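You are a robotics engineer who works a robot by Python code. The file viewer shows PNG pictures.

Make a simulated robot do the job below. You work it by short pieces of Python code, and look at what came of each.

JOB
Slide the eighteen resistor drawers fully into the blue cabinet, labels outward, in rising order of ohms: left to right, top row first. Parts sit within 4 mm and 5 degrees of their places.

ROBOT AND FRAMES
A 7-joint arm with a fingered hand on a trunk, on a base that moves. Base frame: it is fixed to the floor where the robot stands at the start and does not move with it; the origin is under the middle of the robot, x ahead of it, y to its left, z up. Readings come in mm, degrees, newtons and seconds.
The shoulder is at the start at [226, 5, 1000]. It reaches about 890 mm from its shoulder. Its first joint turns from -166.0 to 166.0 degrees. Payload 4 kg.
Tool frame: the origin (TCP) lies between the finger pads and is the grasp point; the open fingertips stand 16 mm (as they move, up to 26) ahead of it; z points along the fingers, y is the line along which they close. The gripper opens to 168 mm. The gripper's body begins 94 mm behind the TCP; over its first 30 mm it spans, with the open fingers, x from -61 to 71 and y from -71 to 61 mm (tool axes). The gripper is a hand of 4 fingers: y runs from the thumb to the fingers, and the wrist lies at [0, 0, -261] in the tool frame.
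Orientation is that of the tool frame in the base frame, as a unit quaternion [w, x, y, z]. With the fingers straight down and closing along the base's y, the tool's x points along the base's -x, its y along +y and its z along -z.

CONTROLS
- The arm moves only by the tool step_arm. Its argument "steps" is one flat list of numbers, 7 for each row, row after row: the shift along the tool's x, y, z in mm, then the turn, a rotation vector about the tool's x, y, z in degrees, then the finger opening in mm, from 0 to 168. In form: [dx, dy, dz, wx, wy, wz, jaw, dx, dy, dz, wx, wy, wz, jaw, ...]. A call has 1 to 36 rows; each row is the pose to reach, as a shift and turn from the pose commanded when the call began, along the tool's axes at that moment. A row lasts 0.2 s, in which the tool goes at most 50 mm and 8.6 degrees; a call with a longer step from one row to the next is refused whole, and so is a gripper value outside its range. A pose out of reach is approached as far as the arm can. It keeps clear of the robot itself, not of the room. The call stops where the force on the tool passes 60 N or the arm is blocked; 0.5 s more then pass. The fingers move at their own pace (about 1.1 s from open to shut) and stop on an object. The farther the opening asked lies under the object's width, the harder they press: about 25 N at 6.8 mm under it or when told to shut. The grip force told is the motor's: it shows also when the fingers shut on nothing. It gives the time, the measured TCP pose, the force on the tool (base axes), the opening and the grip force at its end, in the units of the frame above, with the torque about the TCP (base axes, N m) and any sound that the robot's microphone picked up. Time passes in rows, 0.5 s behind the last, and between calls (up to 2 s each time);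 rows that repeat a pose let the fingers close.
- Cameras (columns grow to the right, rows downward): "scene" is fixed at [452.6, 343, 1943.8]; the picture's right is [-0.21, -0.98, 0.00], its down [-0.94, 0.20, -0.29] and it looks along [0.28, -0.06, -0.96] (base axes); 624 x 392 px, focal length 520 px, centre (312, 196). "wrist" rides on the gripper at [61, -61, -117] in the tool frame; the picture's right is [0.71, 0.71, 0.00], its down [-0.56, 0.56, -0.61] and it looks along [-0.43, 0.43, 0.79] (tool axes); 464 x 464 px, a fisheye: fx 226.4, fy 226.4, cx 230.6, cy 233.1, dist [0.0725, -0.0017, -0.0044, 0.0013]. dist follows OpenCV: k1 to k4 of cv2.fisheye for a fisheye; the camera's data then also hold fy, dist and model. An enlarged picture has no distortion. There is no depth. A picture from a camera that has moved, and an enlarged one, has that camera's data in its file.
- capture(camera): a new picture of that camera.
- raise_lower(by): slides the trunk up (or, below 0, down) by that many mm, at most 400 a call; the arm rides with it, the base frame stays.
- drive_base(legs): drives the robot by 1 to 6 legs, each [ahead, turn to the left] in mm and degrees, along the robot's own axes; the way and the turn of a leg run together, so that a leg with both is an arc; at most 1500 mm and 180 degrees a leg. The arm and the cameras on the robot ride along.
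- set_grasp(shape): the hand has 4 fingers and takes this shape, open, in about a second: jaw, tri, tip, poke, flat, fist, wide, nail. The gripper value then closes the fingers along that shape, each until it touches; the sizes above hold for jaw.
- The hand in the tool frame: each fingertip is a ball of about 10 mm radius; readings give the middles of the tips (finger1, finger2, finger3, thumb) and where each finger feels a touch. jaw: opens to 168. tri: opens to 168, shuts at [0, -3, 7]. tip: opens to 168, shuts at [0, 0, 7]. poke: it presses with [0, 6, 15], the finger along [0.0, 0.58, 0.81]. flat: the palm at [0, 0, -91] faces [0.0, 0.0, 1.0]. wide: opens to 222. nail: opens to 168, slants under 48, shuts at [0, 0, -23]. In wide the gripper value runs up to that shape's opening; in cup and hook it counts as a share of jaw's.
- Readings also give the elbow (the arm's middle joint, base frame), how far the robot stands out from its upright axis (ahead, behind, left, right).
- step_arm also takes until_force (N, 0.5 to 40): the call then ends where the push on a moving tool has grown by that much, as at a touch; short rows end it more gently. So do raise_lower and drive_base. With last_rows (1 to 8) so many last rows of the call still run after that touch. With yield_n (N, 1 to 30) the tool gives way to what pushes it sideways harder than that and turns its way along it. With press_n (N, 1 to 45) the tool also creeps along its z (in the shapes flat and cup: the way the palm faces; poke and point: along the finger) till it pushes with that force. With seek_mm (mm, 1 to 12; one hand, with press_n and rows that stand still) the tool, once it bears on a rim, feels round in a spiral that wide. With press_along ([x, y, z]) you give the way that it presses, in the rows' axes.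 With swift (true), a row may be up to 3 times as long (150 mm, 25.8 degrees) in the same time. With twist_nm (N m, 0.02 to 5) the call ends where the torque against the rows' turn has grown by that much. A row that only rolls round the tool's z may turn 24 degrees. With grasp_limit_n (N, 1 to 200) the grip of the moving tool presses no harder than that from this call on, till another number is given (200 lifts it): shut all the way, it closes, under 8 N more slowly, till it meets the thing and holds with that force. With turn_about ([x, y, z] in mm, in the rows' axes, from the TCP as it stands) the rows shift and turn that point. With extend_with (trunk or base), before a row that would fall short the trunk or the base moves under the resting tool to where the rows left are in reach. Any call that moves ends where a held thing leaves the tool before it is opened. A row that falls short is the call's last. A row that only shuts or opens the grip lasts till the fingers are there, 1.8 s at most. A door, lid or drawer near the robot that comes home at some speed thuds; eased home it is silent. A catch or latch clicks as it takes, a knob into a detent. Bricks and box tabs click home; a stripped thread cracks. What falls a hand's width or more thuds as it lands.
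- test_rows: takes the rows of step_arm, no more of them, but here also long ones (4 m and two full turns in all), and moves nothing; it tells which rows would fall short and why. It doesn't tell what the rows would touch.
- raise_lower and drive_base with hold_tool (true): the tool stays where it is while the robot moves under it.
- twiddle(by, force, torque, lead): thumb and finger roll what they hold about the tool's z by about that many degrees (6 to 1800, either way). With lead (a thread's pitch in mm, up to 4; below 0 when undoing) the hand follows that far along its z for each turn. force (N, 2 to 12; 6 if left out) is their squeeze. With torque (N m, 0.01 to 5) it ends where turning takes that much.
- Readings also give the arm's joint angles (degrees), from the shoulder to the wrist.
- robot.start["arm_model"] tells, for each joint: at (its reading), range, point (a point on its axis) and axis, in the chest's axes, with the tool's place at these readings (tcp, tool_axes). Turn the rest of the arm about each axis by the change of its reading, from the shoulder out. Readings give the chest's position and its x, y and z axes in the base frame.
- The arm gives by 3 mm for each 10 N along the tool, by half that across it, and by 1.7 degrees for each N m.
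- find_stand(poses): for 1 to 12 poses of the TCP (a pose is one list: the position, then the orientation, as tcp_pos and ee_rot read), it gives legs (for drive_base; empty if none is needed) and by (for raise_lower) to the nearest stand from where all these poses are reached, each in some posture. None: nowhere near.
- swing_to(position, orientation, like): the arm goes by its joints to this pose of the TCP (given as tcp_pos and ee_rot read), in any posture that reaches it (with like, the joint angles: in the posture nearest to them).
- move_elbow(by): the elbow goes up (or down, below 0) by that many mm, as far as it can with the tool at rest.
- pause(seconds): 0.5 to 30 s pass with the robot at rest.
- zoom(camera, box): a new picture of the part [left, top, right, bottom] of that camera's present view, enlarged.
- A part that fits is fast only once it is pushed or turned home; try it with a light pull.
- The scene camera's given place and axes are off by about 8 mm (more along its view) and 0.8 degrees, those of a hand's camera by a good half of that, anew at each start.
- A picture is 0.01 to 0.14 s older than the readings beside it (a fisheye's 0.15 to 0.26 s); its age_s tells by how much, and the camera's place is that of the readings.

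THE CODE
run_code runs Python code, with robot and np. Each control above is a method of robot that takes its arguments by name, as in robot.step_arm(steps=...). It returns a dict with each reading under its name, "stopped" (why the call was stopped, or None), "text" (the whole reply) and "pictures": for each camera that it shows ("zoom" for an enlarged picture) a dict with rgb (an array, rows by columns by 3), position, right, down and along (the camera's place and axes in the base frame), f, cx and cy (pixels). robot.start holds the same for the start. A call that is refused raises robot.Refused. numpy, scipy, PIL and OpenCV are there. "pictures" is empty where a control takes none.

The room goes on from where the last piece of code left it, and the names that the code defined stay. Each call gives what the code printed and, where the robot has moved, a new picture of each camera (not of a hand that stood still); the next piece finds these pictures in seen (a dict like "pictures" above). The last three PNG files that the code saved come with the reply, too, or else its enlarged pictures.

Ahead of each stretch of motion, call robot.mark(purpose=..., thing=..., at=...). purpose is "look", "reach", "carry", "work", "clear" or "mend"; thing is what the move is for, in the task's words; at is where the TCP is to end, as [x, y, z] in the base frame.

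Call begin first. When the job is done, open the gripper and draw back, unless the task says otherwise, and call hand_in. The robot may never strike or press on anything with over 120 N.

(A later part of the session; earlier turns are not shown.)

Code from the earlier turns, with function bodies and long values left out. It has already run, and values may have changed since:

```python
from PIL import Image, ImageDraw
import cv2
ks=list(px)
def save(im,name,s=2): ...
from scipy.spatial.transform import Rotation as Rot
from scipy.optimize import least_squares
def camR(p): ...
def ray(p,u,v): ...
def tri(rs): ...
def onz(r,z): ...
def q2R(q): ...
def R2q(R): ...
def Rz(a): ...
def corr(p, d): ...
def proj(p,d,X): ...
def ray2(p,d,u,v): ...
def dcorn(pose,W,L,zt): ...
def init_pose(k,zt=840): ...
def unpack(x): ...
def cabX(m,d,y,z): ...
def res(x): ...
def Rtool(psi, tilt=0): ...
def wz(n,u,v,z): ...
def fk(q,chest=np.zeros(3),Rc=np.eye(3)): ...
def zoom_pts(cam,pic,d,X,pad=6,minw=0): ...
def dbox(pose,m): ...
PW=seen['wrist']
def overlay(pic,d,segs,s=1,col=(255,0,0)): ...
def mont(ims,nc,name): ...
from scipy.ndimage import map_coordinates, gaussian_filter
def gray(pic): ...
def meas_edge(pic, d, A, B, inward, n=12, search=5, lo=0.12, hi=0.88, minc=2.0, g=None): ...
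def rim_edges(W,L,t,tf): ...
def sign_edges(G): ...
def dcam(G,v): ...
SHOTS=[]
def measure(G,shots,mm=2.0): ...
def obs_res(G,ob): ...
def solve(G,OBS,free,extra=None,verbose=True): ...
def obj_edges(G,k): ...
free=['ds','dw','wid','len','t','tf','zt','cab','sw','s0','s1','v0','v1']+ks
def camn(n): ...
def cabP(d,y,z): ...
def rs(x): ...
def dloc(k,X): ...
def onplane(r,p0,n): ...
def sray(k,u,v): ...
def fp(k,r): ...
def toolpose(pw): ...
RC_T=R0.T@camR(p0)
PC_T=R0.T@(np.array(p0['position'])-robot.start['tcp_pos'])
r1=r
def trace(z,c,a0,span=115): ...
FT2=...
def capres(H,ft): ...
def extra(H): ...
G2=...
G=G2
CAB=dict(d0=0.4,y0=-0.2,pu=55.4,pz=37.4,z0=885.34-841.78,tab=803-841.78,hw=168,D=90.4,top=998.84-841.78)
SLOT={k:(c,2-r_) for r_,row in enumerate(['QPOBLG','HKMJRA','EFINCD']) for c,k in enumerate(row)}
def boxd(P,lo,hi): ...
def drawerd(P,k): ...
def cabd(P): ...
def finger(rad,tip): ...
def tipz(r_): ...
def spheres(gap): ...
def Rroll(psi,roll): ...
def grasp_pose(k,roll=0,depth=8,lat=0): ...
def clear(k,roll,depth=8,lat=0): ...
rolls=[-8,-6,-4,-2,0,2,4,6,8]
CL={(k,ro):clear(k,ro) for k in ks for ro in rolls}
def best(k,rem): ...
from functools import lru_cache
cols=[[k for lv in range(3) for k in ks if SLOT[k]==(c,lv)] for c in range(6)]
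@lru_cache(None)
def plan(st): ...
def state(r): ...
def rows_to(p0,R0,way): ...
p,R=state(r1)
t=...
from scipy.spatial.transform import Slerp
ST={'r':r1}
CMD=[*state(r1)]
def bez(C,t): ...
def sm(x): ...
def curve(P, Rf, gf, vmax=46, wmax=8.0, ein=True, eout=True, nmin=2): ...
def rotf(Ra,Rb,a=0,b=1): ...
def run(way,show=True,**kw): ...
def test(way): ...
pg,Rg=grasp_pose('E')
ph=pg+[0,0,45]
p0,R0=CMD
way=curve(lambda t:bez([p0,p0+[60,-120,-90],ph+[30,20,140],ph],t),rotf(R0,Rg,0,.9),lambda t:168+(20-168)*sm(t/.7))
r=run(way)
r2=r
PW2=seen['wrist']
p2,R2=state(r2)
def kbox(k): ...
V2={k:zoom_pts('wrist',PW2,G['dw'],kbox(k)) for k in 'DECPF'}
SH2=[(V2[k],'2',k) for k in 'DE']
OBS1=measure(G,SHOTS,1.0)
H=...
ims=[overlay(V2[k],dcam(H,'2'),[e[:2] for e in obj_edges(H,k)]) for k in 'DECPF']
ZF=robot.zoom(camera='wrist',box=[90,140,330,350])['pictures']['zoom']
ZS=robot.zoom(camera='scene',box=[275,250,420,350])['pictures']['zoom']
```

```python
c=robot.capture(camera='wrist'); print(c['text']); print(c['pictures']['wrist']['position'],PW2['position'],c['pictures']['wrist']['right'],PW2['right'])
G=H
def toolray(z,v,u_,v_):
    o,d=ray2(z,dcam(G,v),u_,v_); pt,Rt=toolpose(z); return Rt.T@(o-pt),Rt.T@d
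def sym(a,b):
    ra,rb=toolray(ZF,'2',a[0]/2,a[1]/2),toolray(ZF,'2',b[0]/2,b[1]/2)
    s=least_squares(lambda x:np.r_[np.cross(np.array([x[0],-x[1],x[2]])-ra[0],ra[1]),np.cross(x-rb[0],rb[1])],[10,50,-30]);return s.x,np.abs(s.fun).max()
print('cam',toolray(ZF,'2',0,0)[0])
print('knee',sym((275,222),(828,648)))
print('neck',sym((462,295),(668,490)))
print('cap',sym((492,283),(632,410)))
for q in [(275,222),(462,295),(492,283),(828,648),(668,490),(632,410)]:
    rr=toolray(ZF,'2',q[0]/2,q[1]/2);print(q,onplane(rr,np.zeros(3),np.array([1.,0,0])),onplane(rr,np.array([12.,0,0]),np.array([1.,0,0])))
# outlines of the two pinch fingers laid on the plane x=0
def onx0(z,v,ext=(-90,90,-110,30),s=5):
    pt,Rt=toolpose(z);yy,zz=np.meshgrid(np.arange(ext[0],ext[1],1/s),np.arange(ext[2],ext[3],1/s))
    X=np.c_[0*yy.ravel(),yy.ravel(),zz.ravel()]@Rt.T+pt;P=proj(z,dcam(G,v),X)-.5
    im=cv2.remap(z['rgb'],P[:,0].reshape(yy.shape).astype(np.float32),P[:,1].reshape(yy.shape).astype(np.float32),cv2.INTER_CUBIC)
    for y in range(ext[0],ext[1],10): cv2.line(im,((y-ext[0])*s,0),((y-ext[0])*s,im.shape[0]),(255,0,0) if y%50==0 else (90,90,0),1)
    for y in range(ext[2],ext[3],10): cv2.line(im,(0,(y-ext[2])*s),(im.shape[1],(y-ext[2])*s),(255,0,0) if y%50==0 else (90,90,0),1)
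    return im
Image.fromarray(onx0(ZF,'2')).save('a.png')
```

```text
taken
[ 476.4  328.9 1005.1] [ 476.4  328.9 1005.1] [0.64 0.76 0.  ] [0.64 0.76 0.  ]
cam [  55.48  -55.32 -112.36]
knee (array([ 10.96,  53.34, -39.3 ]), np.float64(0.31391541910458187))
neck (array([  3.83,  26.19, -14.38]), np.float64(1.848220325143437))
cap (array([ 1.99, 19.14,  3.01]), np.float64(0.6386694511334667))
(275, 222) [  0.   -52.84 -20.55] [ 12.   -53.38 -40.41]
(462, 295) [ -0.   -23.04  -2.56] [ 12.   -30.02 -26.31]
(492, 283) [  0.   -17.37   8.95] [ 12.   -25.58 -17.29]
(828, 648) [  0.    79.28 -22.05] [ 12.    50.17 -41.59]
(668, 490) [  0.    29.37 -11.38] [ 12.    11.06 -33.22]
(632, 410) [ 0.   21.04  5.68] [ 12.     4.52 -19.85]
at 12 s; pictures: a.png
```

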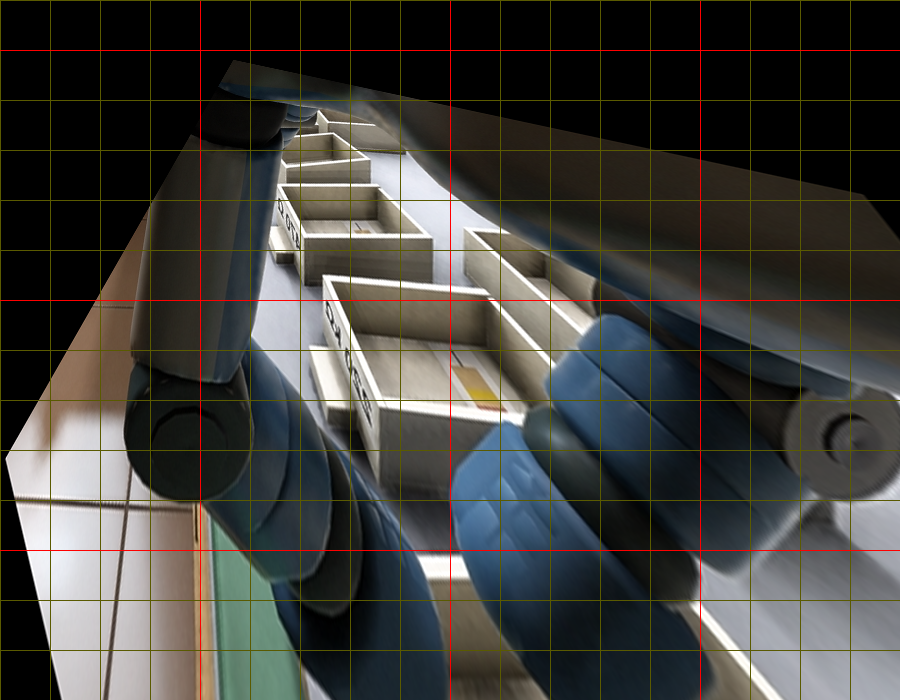

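```python
def trace2(z,c,a0,span,thr=0.25):
    im=z['rgb'].astype(float);bl=gaussian_filter((im[...,2]-im[...,0])/(im.sum(2)/3+15),0.8);pts=[]
    for a in np.radians(a0+np.arange(-span,span+1,7)):
        rr=np.arange(0,200,.25);u=np.array([np.cos(a),np.sin(a)]);Q=np.array(c)+rr[:,None]*u-.5
        pr=map_coordinates(bl,[Q[:,1],Q[:,0]],order=1,cval=0);j=0
        while j<len(pr)-1 and pr[j]>thr: j+=1
        pts.append(np.array(c)+rr[j]*u)
    return np.array(pts)
ZT=robot.zoom(camera='wrist',box=[180,160,285,265])['pictures']['zoom']
zl=robot.zoom(camera='scene',box=[268,295,328,330])['pictures']['zoom'];zr=robot.zoom(camera='scene',box=[370,258,430,293])['pictures']['zoom']
def pxof(z,zf,u,v): 
    return np.array([(u-zf['cx'])/zf['f']*z['f']+z['cx'],(v-zf['cy'])/zf['f']*z['f']+z['cy']])
man_th=[(420,213),(440,209),(470,210),(500,217),(526,228),(546,248),(556,272),(557,298),(551,320),(538,337),(520,347),(495,355),(470,358)]
man_f2=[(596,480),(578,450),(564,422),(559,398),(562,378),(574,360),(592,347),(612,341),(636,340),(655,348),(672,366),(690,392),(705,416)]
FT3=[(c_,i,z,p,r1,'1') for c_,i,z,p in FT2]
FT3[4]=FT3[4][:3]+(FT3[4][3][np.abs(capres(G2,FT2[4]))<3],)+FT3[4][4:]
FT3[5]=FT3[5][:3]+(FT3[5][3][:-4],)+FT3[5][4:]
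FT3+=[('wrist',3,ZF,(np.array(man_th)+.5)/2,r2,'2'),('wrist',1,ZF,(np.array(man_f2)+.5)/2,r2,'2'),
('scene',0,zl,trace2(zl,pxof(zl,ZS,135/2,478/2),165,110,.33),r2,'2'),('scene',2,zr,trace2(zr,pxof(zr,ZS,1105/2,193/2),-10,110,.33),r2,'2')]
TP={'1':toolpose(PW),'2':toolpose(PW2)}
def capsurf(cp):
    s0,rho,rad,tap=cp[:4]  # end of the cap beyond the tip's middle, rounding, radius, taper
    a=np.linspace(0,np.pi/2,9);prof=[(s0-rho+rho*np.cos(t),rad-tap-rho+rho*np.sin(t)) for t in a]+[(s0-20,rad)]
    ph=np.linspace(0,2*np.pi,48,endpoint=False)
    return np.array([[q*np.cos(f),q*np.sin(f),s] for s,q in prof for f in ph])
def capw(H,ft):
    cam,i,z,pts,rd,v=ft;tl=np.array(rd['fingertips'][i]);rad=np.r_[tl[:2]/np.linalg.norm(tl[:2]),0];cp=H['cp']
    an=np.radians((cp[4] if v=='1' else cp[6]) if i in(1,3) else cp[5]+(2 if v=='2' else 0));dz=rad*np.sin(an)+[0,0,np.cos(an)];dx=np.cross([0,0,1],rad);dy=np.cross(dz,dx)
    pt,Rt=TP[v];return proj(z,H['ds'] if cam=='scene' else dcam(H,v),(capsurf(cp)@np.array([dx,dy,dz])+tl)@Rt.T+pt),tl@Rt.T+pt
def capres2(H,ft):
    cam,i,z,pts,rd,v=ft;P,c=capw(H,ft)
    T=pts[4:]-pts[:-4];N=np.c_[T[:,1],-T[:,0]];N/=np.linalg.norm(N,axis=1)[:,None];q=pts[2:-2];N*=np.sign(((q-P.mean(0))*N).sum(1))[:,None]
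    sc=z['f']/((c-z['position'])@z['along'])
    return ((q*N).sum(1)-(P@N.T).max(0))/sc
G['cp']=np.array([9,8,13,1.5,15,43,-37.])
def extra2(H):
    r_=np.concatenate([capres2(H,f) for f in FT3])/0.8
    return np.r_[r_/np.sqrt(1+np.abs(r_)),(H['cp']-[9,8,13,1.5,15,43,-37])/[10,3,2,2,5,2,4]]
SH2=[(V2[k],'2',k) for k in 'DEF']
OBS2=OBS1+measure(G,SH2,1.0)
H=solve(G,OBS2,free+['v2','cp'],extra2)
print([np.round(np.median(np.abs(capres2(H,f))),2) for f in FT3])
ims=[]
for f in FT3:
    o=f[2]['rgb'].copy();P,_=capw(H,f);cv2.polylines(o,[cv2.convexHull(P.astype(np.float32)).astype(np.int32)],True,(255,0,0),1)
    for p in f[3]: cv2.circle(o,(int(p[0]),int(p[1])),1,(255,255,0),-1)
    c=P.mean(0).astype(int);o=np.pad(o,((140,140),(140,140),(0,0)));ims.append(o[c[1]:c[1]+280,c[0]:c[0]+280])
mont(ims,5,'a.png');print('cam in tool',RC_T@H['dw'][:3]+PC_T)
```

```text
n 2964 median 0.44362917591011286
ds [ 0.11 -1.25 -9.17 -0.59 -1.13 -0.04] [0.7  0.85 0.6  0.05 0.04 0.05]
dw [-0.4   7.5   2.64 -0.42  0.13 -0.26] [0.29 0.36 0.43 0.03 0.05 0.04]
wid 49.93 0.04
len 84.48 0.07
t 3.06 0.01
tf 2.89 0.03
zt 846.24 0.62
cab [894.52 568.41   7.05] [0.47 0.39 0.06]
sw 99.8 0.11
s0 842.61 0.67
s1 878.93 0.65
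v0 [-0.    0.06  0.7   0.02 -0.03 -0.1 ] [0.27 0.24 0.25 0.03 0.03 0.03]
v1 [ 0.31 -0.5  -0.55  0.04  0.03  0.04] [0.24 0.24 0.22 0.03 0.03 0.03]
v2 [-0.31  0.55 -0.14 -0.06  0.    0.06] [0.25 0.24 0.26 0.04 0.04 0.03]
cp [  7.96  11.27  13.35   1.1  -11.49  43.2  -28.31] [0.87 1.68 0.37 0.43 2.72 1.93 3.44]
[np.float64(0.46), np.float64(0.65), np.float64(1.63), np.float64(2.56), np.float64(2.22), np.float64(0.28), np.float64(1.75), np.float64(1.97), np.float64(1.02), np.float64(3.56)]
cam in tool [  55.39  -56.64 -118.82]
at 12 s; pictures: a.png
```

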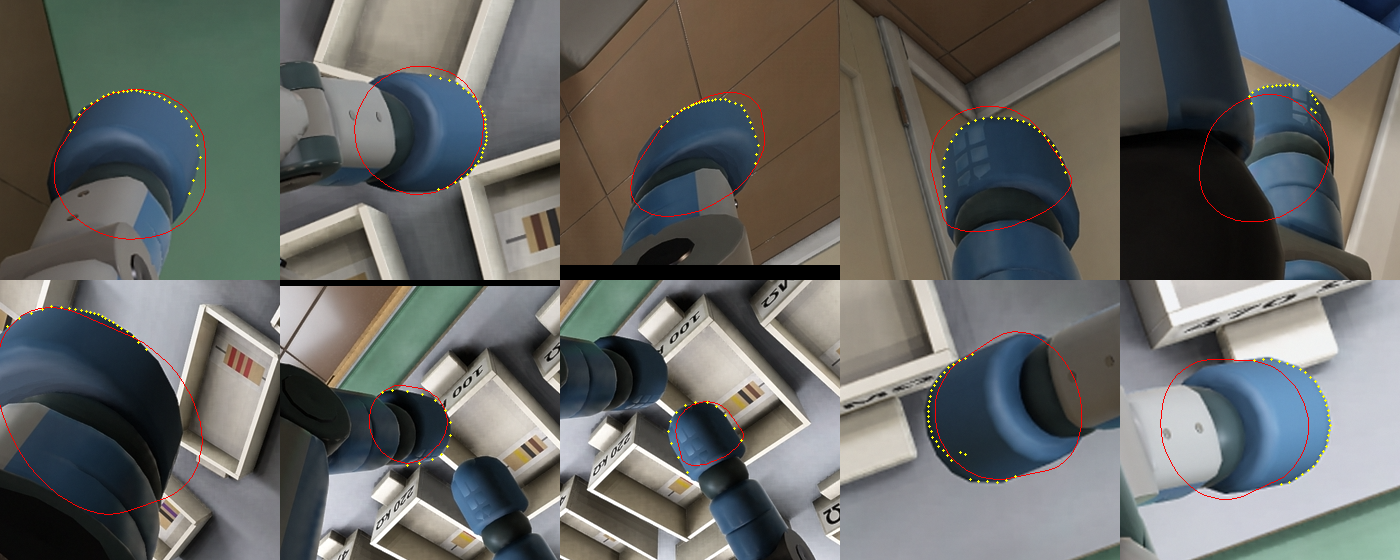

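```python
r1b=dict(r1);ft=[list(v) for v in r1['fingertips']];ft[0]=r2['fingertips'][0];ft[2]=r2['fingertips'][2];r1b['fingertips']=ft
FT3=[f[:4]+((r1b if f[5]=='1' else r2),f[5]) for f in FT3]
def capw(H,ft):
    cam,i,z,pts,rd,v=ft;tl=np.array(rd['fingertips'][i]);rad=np.r_[tl[:2]/np.linalg.norm(tl[:2]),0];cp=H['cp']
    j=(0 if v=='1' else 2) if i in(1,3) else 1
    tl=rad*np.linalg.norm(tl[:2])+[0,0,tl[2]]+rad*H['co'][2*j]+[0,0,H['co'][2*j+1]]
    an=np.radians(cp[4+j]);dz=rad*np.sin(an)+[0,0,np.cos(an)];dx=np.cross([0,0,1],rad);dy=np.cross(dz,dx)
    pt,Rt=TP[v];return proj(z,H['ds'] if cam=='scene' else dcam(H,v),(capsurf(cp)@np.array([dx,dy,dz])+tl)@Rt.T+pt),tl@Rt.T+pt
def runfit(sig):
    def ex(H):
        r_=np.concatenate([capres2(H,f) for f in FT3])/0.8
        return np.r_[r_/np.sqrt(1+np.abs(r_)),(H['cp']-[9,8,13,1.5,15,43,-37])/[10,3,2,2,10,5,4],H['co']/sig]
    H=dict(G);H['co']=np.zeros(6)
    H=solve(H,OBS2,free+['v2','cp','co'],ex,verbose=False)
    print(sig,[float(np.round(np.median(np.abs(capres2(H,f))),2)) for f in FT3]);print('cam in tool',RC_T@H['dw'][:3]+PC_T,'zt',H['zt'],H['cp'],H['co'],H['dw'],H['ds'])
    return H
Ha=runfit(0.01);Hb=runfit(3.)
ims=[]
for H in (Ha,Hb):
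  for f in FT3:
    o=f[2]['rgb'].copy();P,_=capw(H,f);cv2.polylines(o,[cv2.convexHull(P.astype(np.float32)).astype(np.int32)],True,(255,0,0),1)
    for p in f[3]: cv2.circle(o,(int(p[0]),int(p[1])),1,(255,255,0),-1)
    c=P.mean(0).astype(int);o=np.pad(o,((140,140),(140,140),(0,0)));ims.append(o[c[1]:c[1]+280,c[0]:c[0]+280])
mont(ims,5,'a.png')
```

```text
0.01 [1.52, 0.45, 2.55, 3.32, 2.62, 0.24, 1.9, 0.94, 0.95, 4.18]
cam in tool [  55.7   -56.25 -119.76] zt 846.8366002459287 [ 11.25  11.37  14.14   5.31  -3.52  59.53 -25.21] [ 0. -0.  0.  0. -0. -0.] [ 0.1   8.12  1.94 -0.43  0.09 -0.25] [ -0.2   -0.67 -10.97  -0.54  -1.13  -0.01]
3.0 [0.76, 0.3, 1.01, 0.53, 0.27, 0.17, 0.82, 1.39, 0.8, 4.99]
cam in tool [  55.26  -56.8  -116.85] zt 844.1821432851527 [ 16.4   11.66  13.05   4.6   19.68  54.06 -37.85] [ 4.28 -0.83 -3.26  6.6  -0.78 -4.36] [-0.6   6.28  4.19 -0.4   0.14 -0.21] [ 0.89 -0.34 -7.16 -0.59 -1.16  0.01]
at 12 s; pictures: a.png
```

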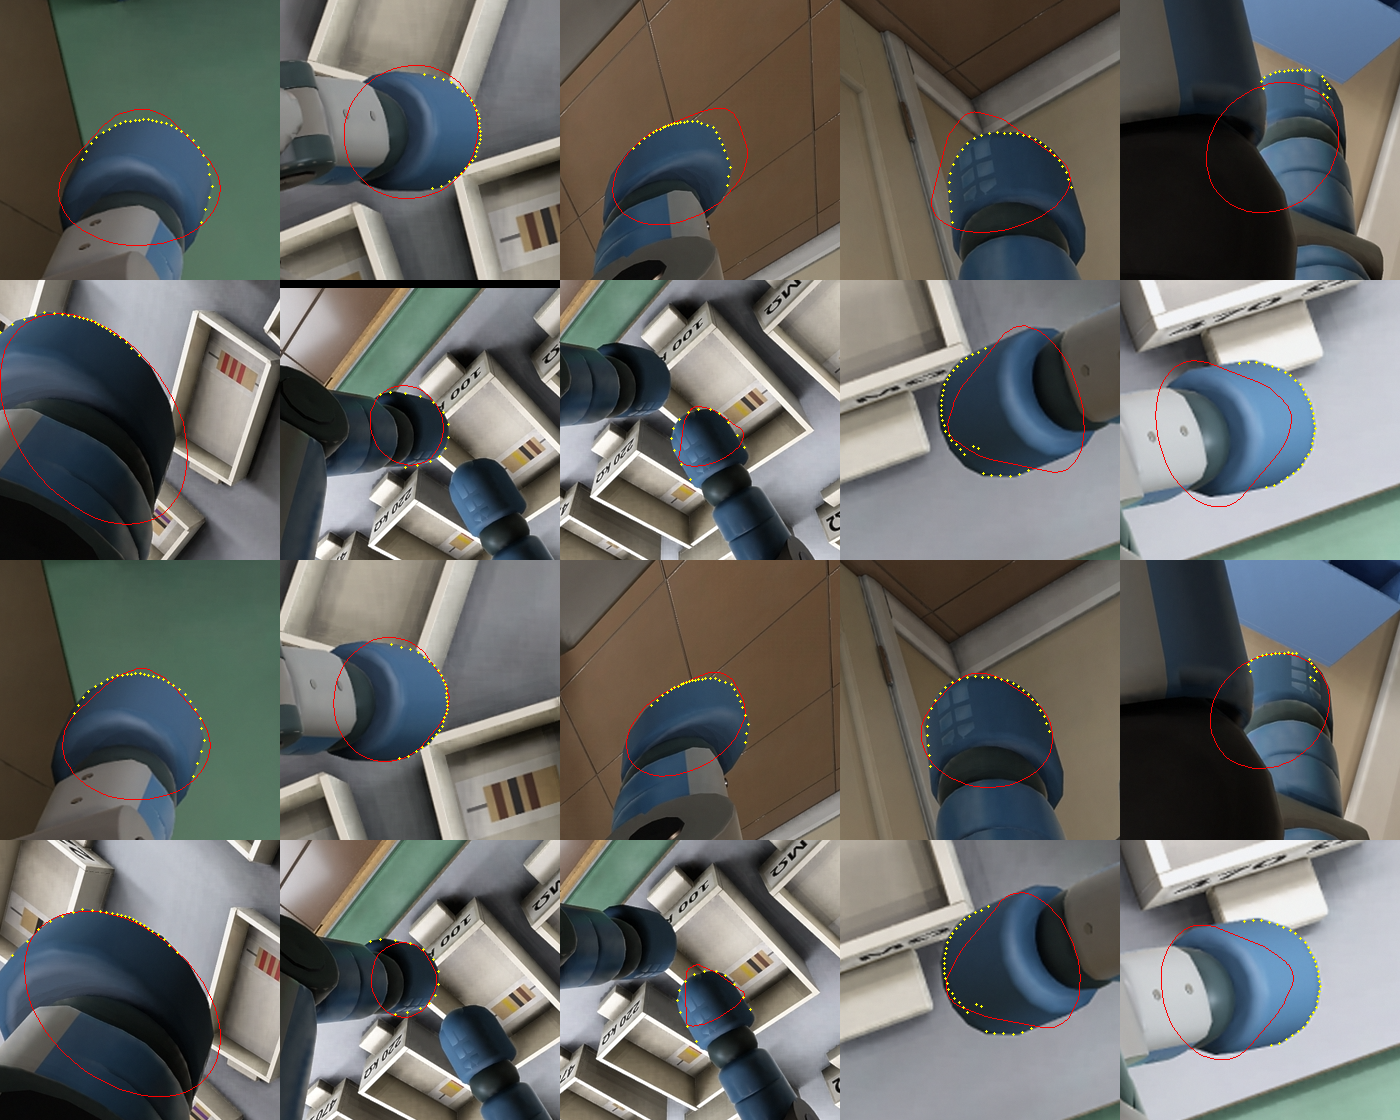

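```python
FT4=[f for f in FT3 if not(f[5]=='1' and f[1] in (0,2))]
def capw(H,ft):
    cam,i,z,pts,rd,v=ft;tl=np.array(rd['fingertips'][i]);rad=np.r_[tl[:2]/np.linalg.norm(tl[:2]),0];cp=H['cp']
    j=(0 if v=='1' else 2) if i in(1,3) else 1
    an=np.radians(cp[4+j]);dz=rad*np.sin(an)+[0,0,np.cos(an)];dx=np.cross([0,0,1],rad);dy=np.cross(dz,dx)
    tl=rad*(np.linalg.norm(tl[:2])+H['co'][2*j])+[0,0,tl[2]+H['co'][2*j+1]]+cp[7]*(rad*np.cos(an)-[0,0,np.sin(an)])
    pt,Rt=TP[v];return proj(z,H['ds'] if cam=='scene' else dcam(H,v),(capsurf(cp)@np.array([dx,dy,dz])+tl)@Rt.T+pt),tl@Rt.T+pt
cp0=np.array([9,8,13,1.5,15,43,-37,2.])
def runfit(sig):
    def ex(H):
        r_=np.concatenate([capres2(H,f) for f in FT4])/0.8
        return np.r_[r_/np.sqrt(1+np.abs(r_)),(H['cp']-cp0)/[10,2,2,1,8,4,3,4],H['co']/sig]
    H=dict(G);H['co']=np.zeros(6);H['cp']=cp0.copy()
    for _ in range(2): H=solve(H,OBS2,free+['v2','cp','co'],ex,verbose=False)
    print(sig,[float(np.round(np.median(np.abs(capres2(H,f))),2)) for f in FT4]);print('cam in tool',RC_T@H['dw'][:3]+PC_T,'zt',H['zt'],H['cp'],H['co'],H['dw'],H['ds'])
    return H
Ha=runfit(0.4)
ims=[]
for H in (Ha,):
  for f in FT4:
    o=f[2]['rgb'].copy();P,_=capw(H,f);cv2.polylines(o,[cv2.convexHull(P.astype(np.float32)).astype(np.int32)],True,(255,0,0),1)
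    for p in f[3]: cv2.circle(o,(int(p[0]),int(p[1])),1,(255,255,0),-1)
    c=P.mean(0).astype(int);o=np.pad(o,((140,140),(140,140),(0,0)));ims.append(o[c[1]:c[1]+280,c[0]:c[0]+280])
mont(ims,4,'a.png')
```

```text
0.4 [0.17, 0.16, 0.09, 1.04, 0.82, 0.45, 0.26]
cam in tool [  55.23  -55.22 -110.92] zt 837.3490126333796 [ 10.54   8.67  12.77   0.8   17.16  44.47 -37.17   0.48] [ 0.7  -0.3  -0.69 -0.02 -0.6   0.3 ] [ 0.5   3.53  9.56 -0.38  0.01 -0.24] [-2.93  3.29 -3.64 -0.41 -1.01  0.03]
at 12 s; pictures: a.png
```

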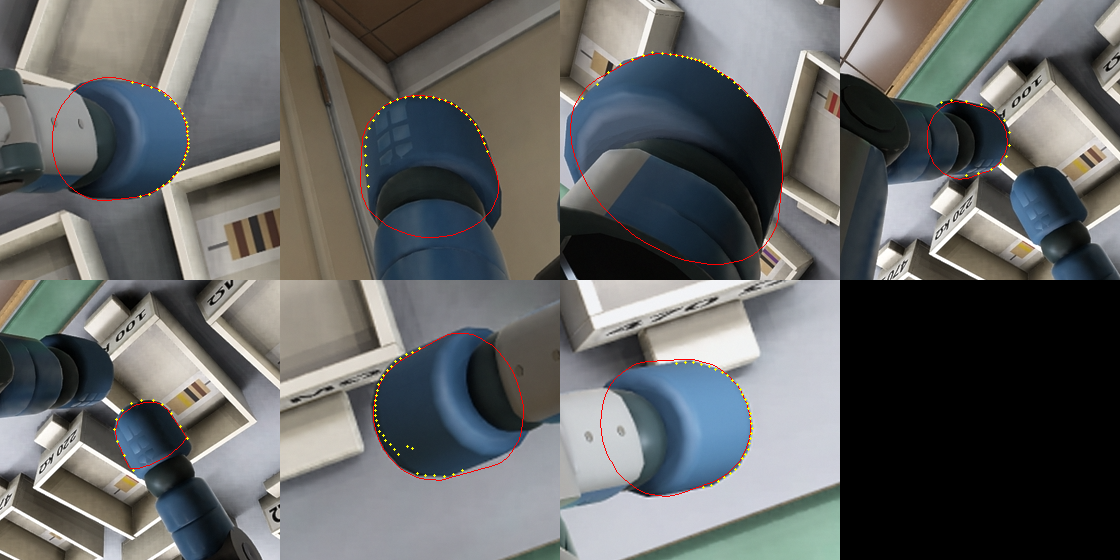

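```python
G=Ha
s2=np.sqrt(.5);RC_T=np.array([[s2,-s2*.7892,-s2*.6141],[s2,s2*.7892,s2*.6141],[0,-.6141,.7892]]);PC_T=np.array([61.4,-61.4,-116.7])
for rr_,pw in ((robot.start,robot.start['pictures']['wrist']),(r1,PW),(r2,PW2)):
    p,R=state(rr_);pt,Rt=toolpose(pw);print(pt-p,np.degrees(Rot.from_matrix(Rt@R.T).as_rotvec()))
pt,Rt=toolpose(PW2);print('vs cmd',pt-CMD[0],np.degrees(Rot.from_matrix(Rt@CMD[1].T).as_rotvec()))
def grasp_pose(k,roll=0,depth=8,lat=0):
    R=Rroll(G[k][2],roll);c=np.r_[G[k][:2],G['zt']]+Rz(G[k][2])@np.array([1.5,lat,-depth])
    return c-R@np.array([0,0,6.3]),R
pg,Rg=grasp_pose('E');print(G['E'],pg,G['cab'])
p0,R0=CMD
way=curve(lambda t:bez([p0,pg+[0,0,25],pg],t),rotf(R0,Rg,0,.5),lambda t:20,vmax=25)
print(len(way),test(way))
robot.mark(purpose='reach',thing='100 kΩ drawer',at=[float(v) for v in pg])
r=run(way+[(pg,Rg,20),(pg,Rg,0)],grasp_limit_n=12); print(r['text'])
```

```text
[ 0.56 -0.46 -0.4 ] [ 0.01  0.01 -0.19]
[-0.38 -0.44  0.65] [ 0.04 -0.   -0.08]
[-0.83  0.1  -0.14] [-0.   -0.05  0.23]
vs cmd [-1.02 -0.26  0.69] [-0.   -0.05  0.03]
[542.78 274.97   4.95] [544.27 275.1  835.65] [897.2  569.14   7.02]
4 every row is in reach
fingertips at the last pose, as now bent (base frame): [[533.0, 399.0, 850.0], [563.0, 277.0, 831.0], [554.0, 152.0, 850.0], [525.0, 274.0, 831.0]]
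t 15.5 stop None tcp [544.2 276.3 836.9] err [-0.07  1.2   1.25] [ 0.    0.   -0.17] F [0.2, 1.6, -0.4] gap 0.0 11.9 q [73.8, -84.7, 7.7, 144.7, 0.0, 27.6, 12.2] [('mean force', [-0.04, -0.21, -0.15]), ('touch', [None, [0.1, 3.2, 6.4], None, [-0.4, 0.1, 6.6]]), ("joints allow a turn about the tool's z of", [160.0, -180.0])]
t: 15.5
tcp_pos: [544.2, 276.3, 836.9]
ee_rot: [0.0, 0.677, 0.736, 0.0]
ft_force: [0.2, 1.6, -0.4]
mean force: [-0.04, -0.21, -0.15]
wrist_torque: [0.02, 0.03, 0.02]
finger_gap: 0.0
finger_force: 11.9
shape: tip
fingertips: [[113.6, 0.3, -3.6], [0.5, 9.5, 5.5], [-114.1, -0.1, -3.7], [-0.1, -7.5, 5.8]]
touch: [-, [0.1, 3.2, 6.4], -, [-0.4, 0.1, 6.6]]
joint angles: [73.8, -84.7, 7.7, 144.7, 0.0, 27.6, 12.2]
elbow: [385.6, 226.7, 1336.1]
joints allow a turn about the tool's z of: [160.0, -180.0]
trunk travel left (down, up): [-564.0, 26.0]
robot x, y, heading: [193.5, 351.5, 6.0]
stands out: [399.0, 262.0, 267.0, 267.0]
chest position: [196.3, 352.9, 1079.0]
chest axes: [[0.9944, 0.1061, 0.0], [-0.1061, 0.9944, 0.0], [0.0, 0.0, 1.0]]
at 15 s; pictures: scene, wrist
```

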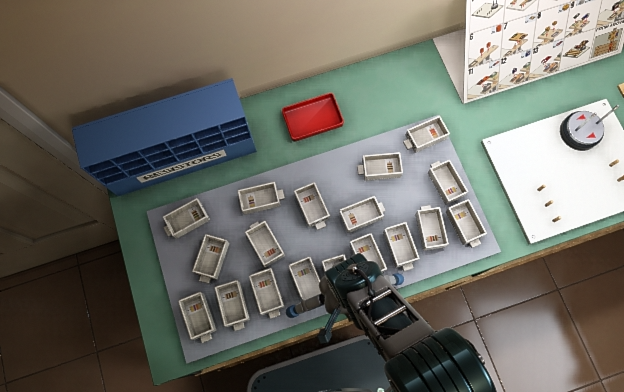

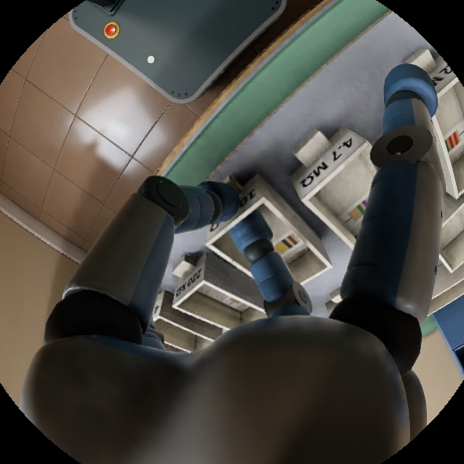

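```python
r3=r;PW3=seen['wrist']
pt,Rt=toolpose(PW3);print('vs cmd',pt-CMD[0],np.degrees(Rot.from_matrix(Rt@CMD[1].T).as_rotvec()))
z3=zoom_pts('wrist',PW3,G['dw'],kbox('E'),pad=10)
save(overlay(z3,G['dw'],[e[:2] for e in obj_edges(G,'E')],2),'a.png',1)
ZS=robot.zoom(camera='scene',box=[265,235,420,335])['pictures']['zoom']
save(overlay(ZS,G['ds'],[e[:2] for k in 'CDFG' for e in obj_edges(G,k)[:8]],2),'b.png',1)
```

```text
vs cmd [ 0.15 -1.59  0.12] [-0.01  0.04 -0.17]
at 15 s; pictures: a.png, b.png
```

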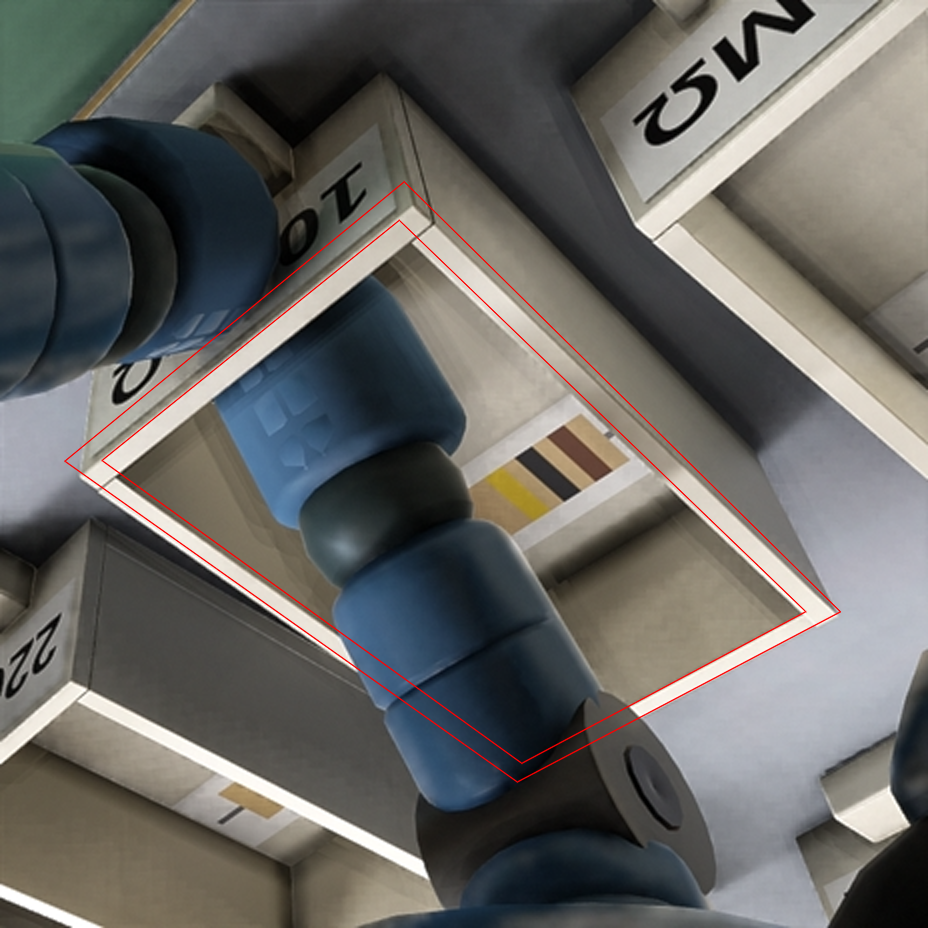

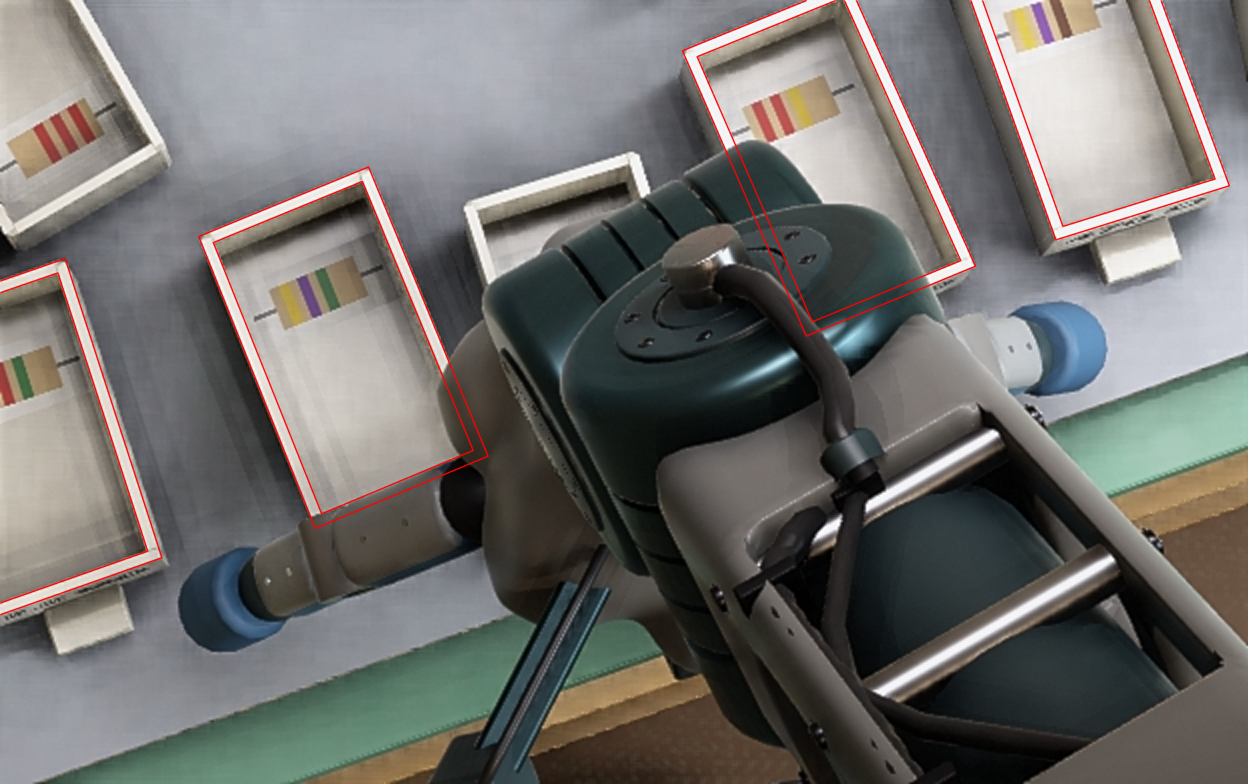

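```python
def tcam(pic):
    # the same picture with the camera given in the tool frame
    q={k:v for k,v in pic.items()};q['position']=PC_T;q['right'],q['down'],q['along']=RC_T.T;return q
RD0=np.array([[0,1,0],[1,0,0],[0,0,-1.]]).T   # drawer axes in the tool frame for a square grasp
def hand_pose(x): return np.array(x[:3]),RD0@Rot.from_rotvec(np.radians(x[3:6])).as_matrix()
def whitish(pic,P):
    im=pic['rgb'].astype(float);v=np.array([map_coordinates(im[...,c],[P[:,1]-.5,P[:,0]-.5],order=1) for c in range(3)]).T
    return v
def fit_hand(pic,x0,searches=(4,2,1,.6),verbose=True):
    pc=tcam(pic);gray(pic);pc['_g']=pic['_g'];E=rim_edges(G['wid'],G['len'],G['t'],G['tf']);x=np.array(x0,float)
    for mm in searches:
        o,R=hand_pose(x);X=[];pp=[];nn=[];ww=[]
        for e,(A,B,n) in enumerate(E):
            oc,Rc=corr(pc,G['dw']);sc=pic['f']/((R@(A+B)/2+o-oc)@Rc)[2]
            for s,p,N,c in meas_edge(pc,G['dw'],R@A+o,R@B+o,R@n,n=30 if e<4 else 22,search=max(2,mm*sc*.8),lo=.04,hi=.96,minc=2.5):
                v=whitish(pic,np.array([p+N*2.5,p-N*3]))
                if v[0].mean()<110 or v[0,2]>v[0,0]+6 or v[1,2]>v[1,0]*1.45+8 and e!=6: continue
                X.append(A+s*(B-A));pp.append(p);nn.append(N);ww.append(min(1,c/8))
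        X,pp,nn,ww=map(np.array,(X,pp,nn,ww))
        def f(y):
            o,R=hand_pose(y);return ((proj(pc,G['dw'],X@R.T+o)-pp)*nn).sum(1)*ww
        s=least_squares(f,x,loss='cauchy',f_scale=max(.5,mm*.8));x=s.x
    if verbose: print('in hand',x,'n',len(X),'inl',int((np.abs(s.fun)<1).sum()),'med',np.round(np.median(np.abs(s.fun)),2))
    return x,int((np.abs(s.fun)<1).sum())
def hand_ov(pic,x,s=2):
    o,R=hand_pose(x);E=[e[:2] for e in rim_edges(G['wid'],G['len'],G['t'],G['tf'])]
    a=np.array;E+=[(a([0,25,0.]),a([0,25,-32.])),(a([0,25,-32.]),a([85,25,-32.])),(a([0,25,-32.]),a([0,-25,-32.])),(a([85,25,0.]),a([85,25,-32.]))]
    return overlay(tcam(pic),G['dw'],[(R@A+o,R@B+o) for A,B in E],s)
xh,_=fit_hand(z3,[0,0.1,-1.7,0,0,0]);save(hand_ov(z3,xh),'a.png',1)
def slot(k):
    c,lv=SLOT[k]; return CAB['y0']+(2.5-c)*CAB['pu'], G['zt']+CAB['z0']+(lv+.5)*CAB['pz']
ys,zs=slot('E');Rc_=Rtool(G['cab'][2]);pre=cabP(-100,ys,zs+16-1.7);print(pre)
p0,R0=CMD
way=curve(lambda t:bez([p0,p0+[0,0,110],p0+[0,0,95],pre+[-110,-30,12],pre],t),rotf(R0,Rc_,.2,.9),lambda t:0,vmax=44)
print(len(way),test(way),np.array([w[0] for w in way[:5]]))
robot.mark(purpose='carry',thing='100 kΩ drawer',at=[float(v) for v in cabP(-62,ys,pre[2])])
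r=run(way); print(r['text'])
```

```text
in hand [ 0.5   1.24 -1.41 -0.42  1.23  0.09] n 146 inl 145 med 0.15
[781.05 694.19 913.91]
15 every row is in reach
fingertips at the last pose, as now bent (base frame): [[767.0, 807.0, 919.0], [791.0, 696.0, 909.0], [795.0, 582.0, 919.0], [774.0, 694.0, 909.0]] [[544.32 275.24 854.26]
 [546.14 280.64 888.74]
 [556.47 309.82 914.26]
 [570.61 347.69 922.64]
 [585.69 386.08 925.74]]
t 18.9 stop None tcp [782.4 693.2 915.8] err [ 1.35 -0.99  1.89] [ 0.08  0.09 -0.05] F [0.3, 0.5, -0.4] gap 0.0 12.1 q [14.4, -53.0, 49.9, 56.2, -0.3, 73.9, 37.9] [('touch', [None, [0.7, 3.8, 5.8], None, [0.1, -0.2, 6.1]]), ("joints allow a turn about the tool's z of", [140.0, -210.0])]
t: 18.9
tcp_pos: [782.4, 693.2, 915.8]
ee_rot: [-0.001, 0.663, 0.749, 0.0]
ft_force: [0.3, 0.5, -0.4]
wrist_torque: [0.02, 0.03, -0.02]
finger_gap: 0.0
finger_force: 12.1
shape: tip
fingertips: [[96.9, -0.5, 4.7], [0.5, 9.5, 5.5], [-98.0, 0.6, 6.1], [-0.1, -7.5, 5.8]]
touch: [-, [0.7, 3.8, 5.8], -, [0.1, -0.2, 6.1]]
joint angles: [14.4, -53.0, 49.9, 56.2, -0.3, 73.9, 37.9]
elbow: [575.6, 492.5, 1221.7]
joints allow a turn about the tool's z of: [140.0, -210.0]
trunk travel left (down, up): [-564.0, 26.0]
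robot x, y, heading: [193.5, 351.5, 6.0]
stands out: [680.0, 262.0, 386.0, 267.0]
chest position: [196.4, 353.1, 1078.4]
chest axes: [[0.9944, 0.1061, -0.0002], [-0.1061, 0.9944, -0.0002], [0.0001, 0.0002, 1.0]]
at 19 s; pictures: scene, wrist, a.png
```

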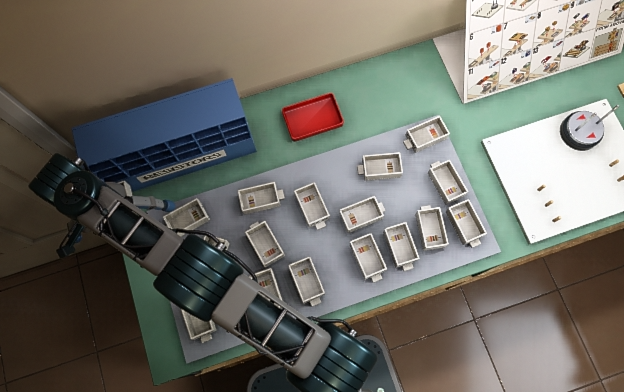

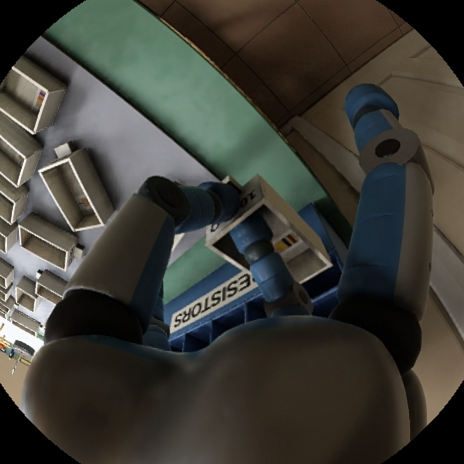

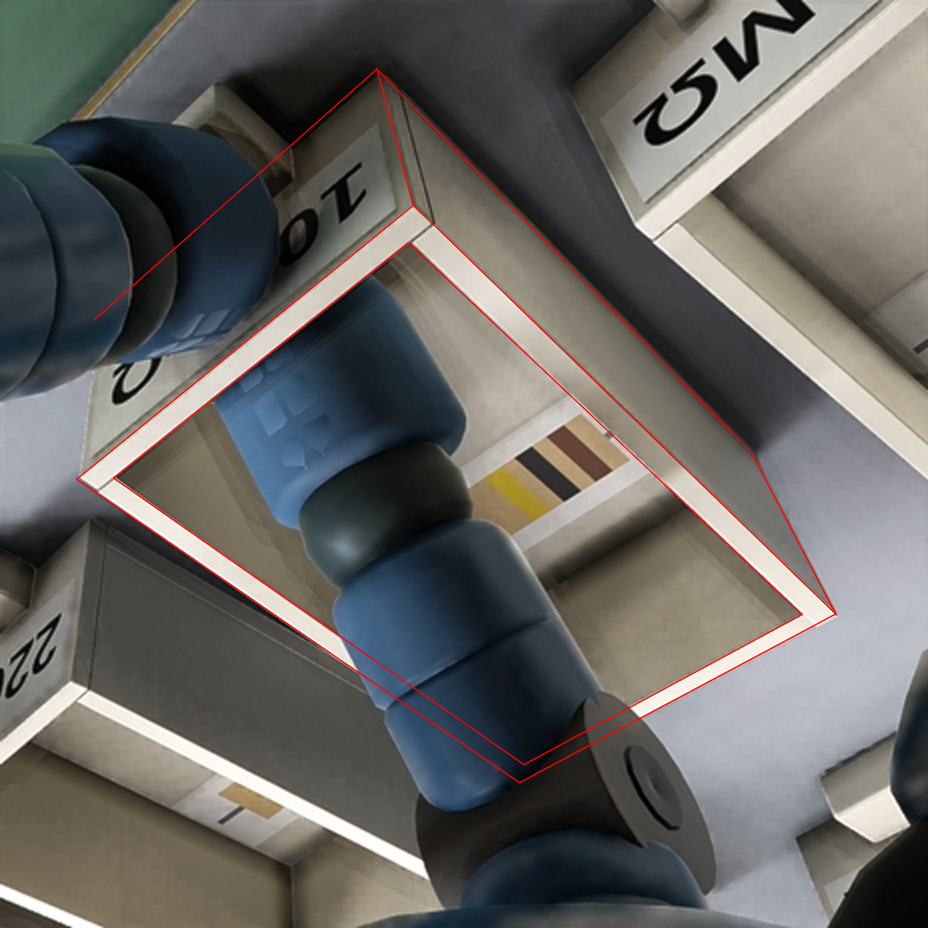

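```python
r4=r;PW4=seen['wrist']
pt,Rt=toolpose(PW4);print('vs cmd',pt-CMD[0],np.degrees(Rot.from_matrix(Rt@CMD[1].T).as_rotvec()))
HB=[196,168,344,316]
z4=robot.zoom(camera='wrist',box=HB)['pictures']['zoom']
xh,_=fit_hand(z4,xh)
zc=robot.zoom(camera='wrist',box=[155,190,365,365])['pictures']['zoom']
za=robot.zoom(camera='wrist',box=[160,265,270,360])['pictures']['zoom']
zb=robot.zoom(camera='wrist',box=[280,235,360,325])['pictures']['zoom']
def grid_edges(G):
    E=[];z0=G['zt']+CAB['z0']
    for j in range(4): E.append((cabP(CAB['d0'],167,z0+j*CAB['pz']),cabP(CAB['d0'],-167,z0+j*CAB['pz'])))
    for i in range(7): y=CAB['y0']+(3-i)*CAB['pu'];E.append((cabP(CAB['d0'],y,z0),cabP(CAB['d0'],y,z0+3*CAB['pz'])))
    return E+[e[:2] for e in obj_edges(G,'sign')]
save(hand_ov(z4,xh),'a.png',1)
mont([overlay(za,G['dw'],grid_edges(G),2),overlay(zb,G['dw'],grid_edges(G),2)],2,'b.png')
mont([cv2.resize(np.clip(z['rgb']*1.8,0,255).astype(np.uint8),None,fx=2,fy=2,interpolation=cv2.INTER_CUBIC) for z in (za,zb)],2,'c.png')
```

```text
vs cmd [-0.03 -1.63 -0.23] [-0.02  0.03 -0.05]
in hand [ 0.67  1.71 -1.92 -0.43  2.92 -0.04] n 121 inl 109 med 0.3
at 19 s; pictures: a.png, b.png, c.png
```

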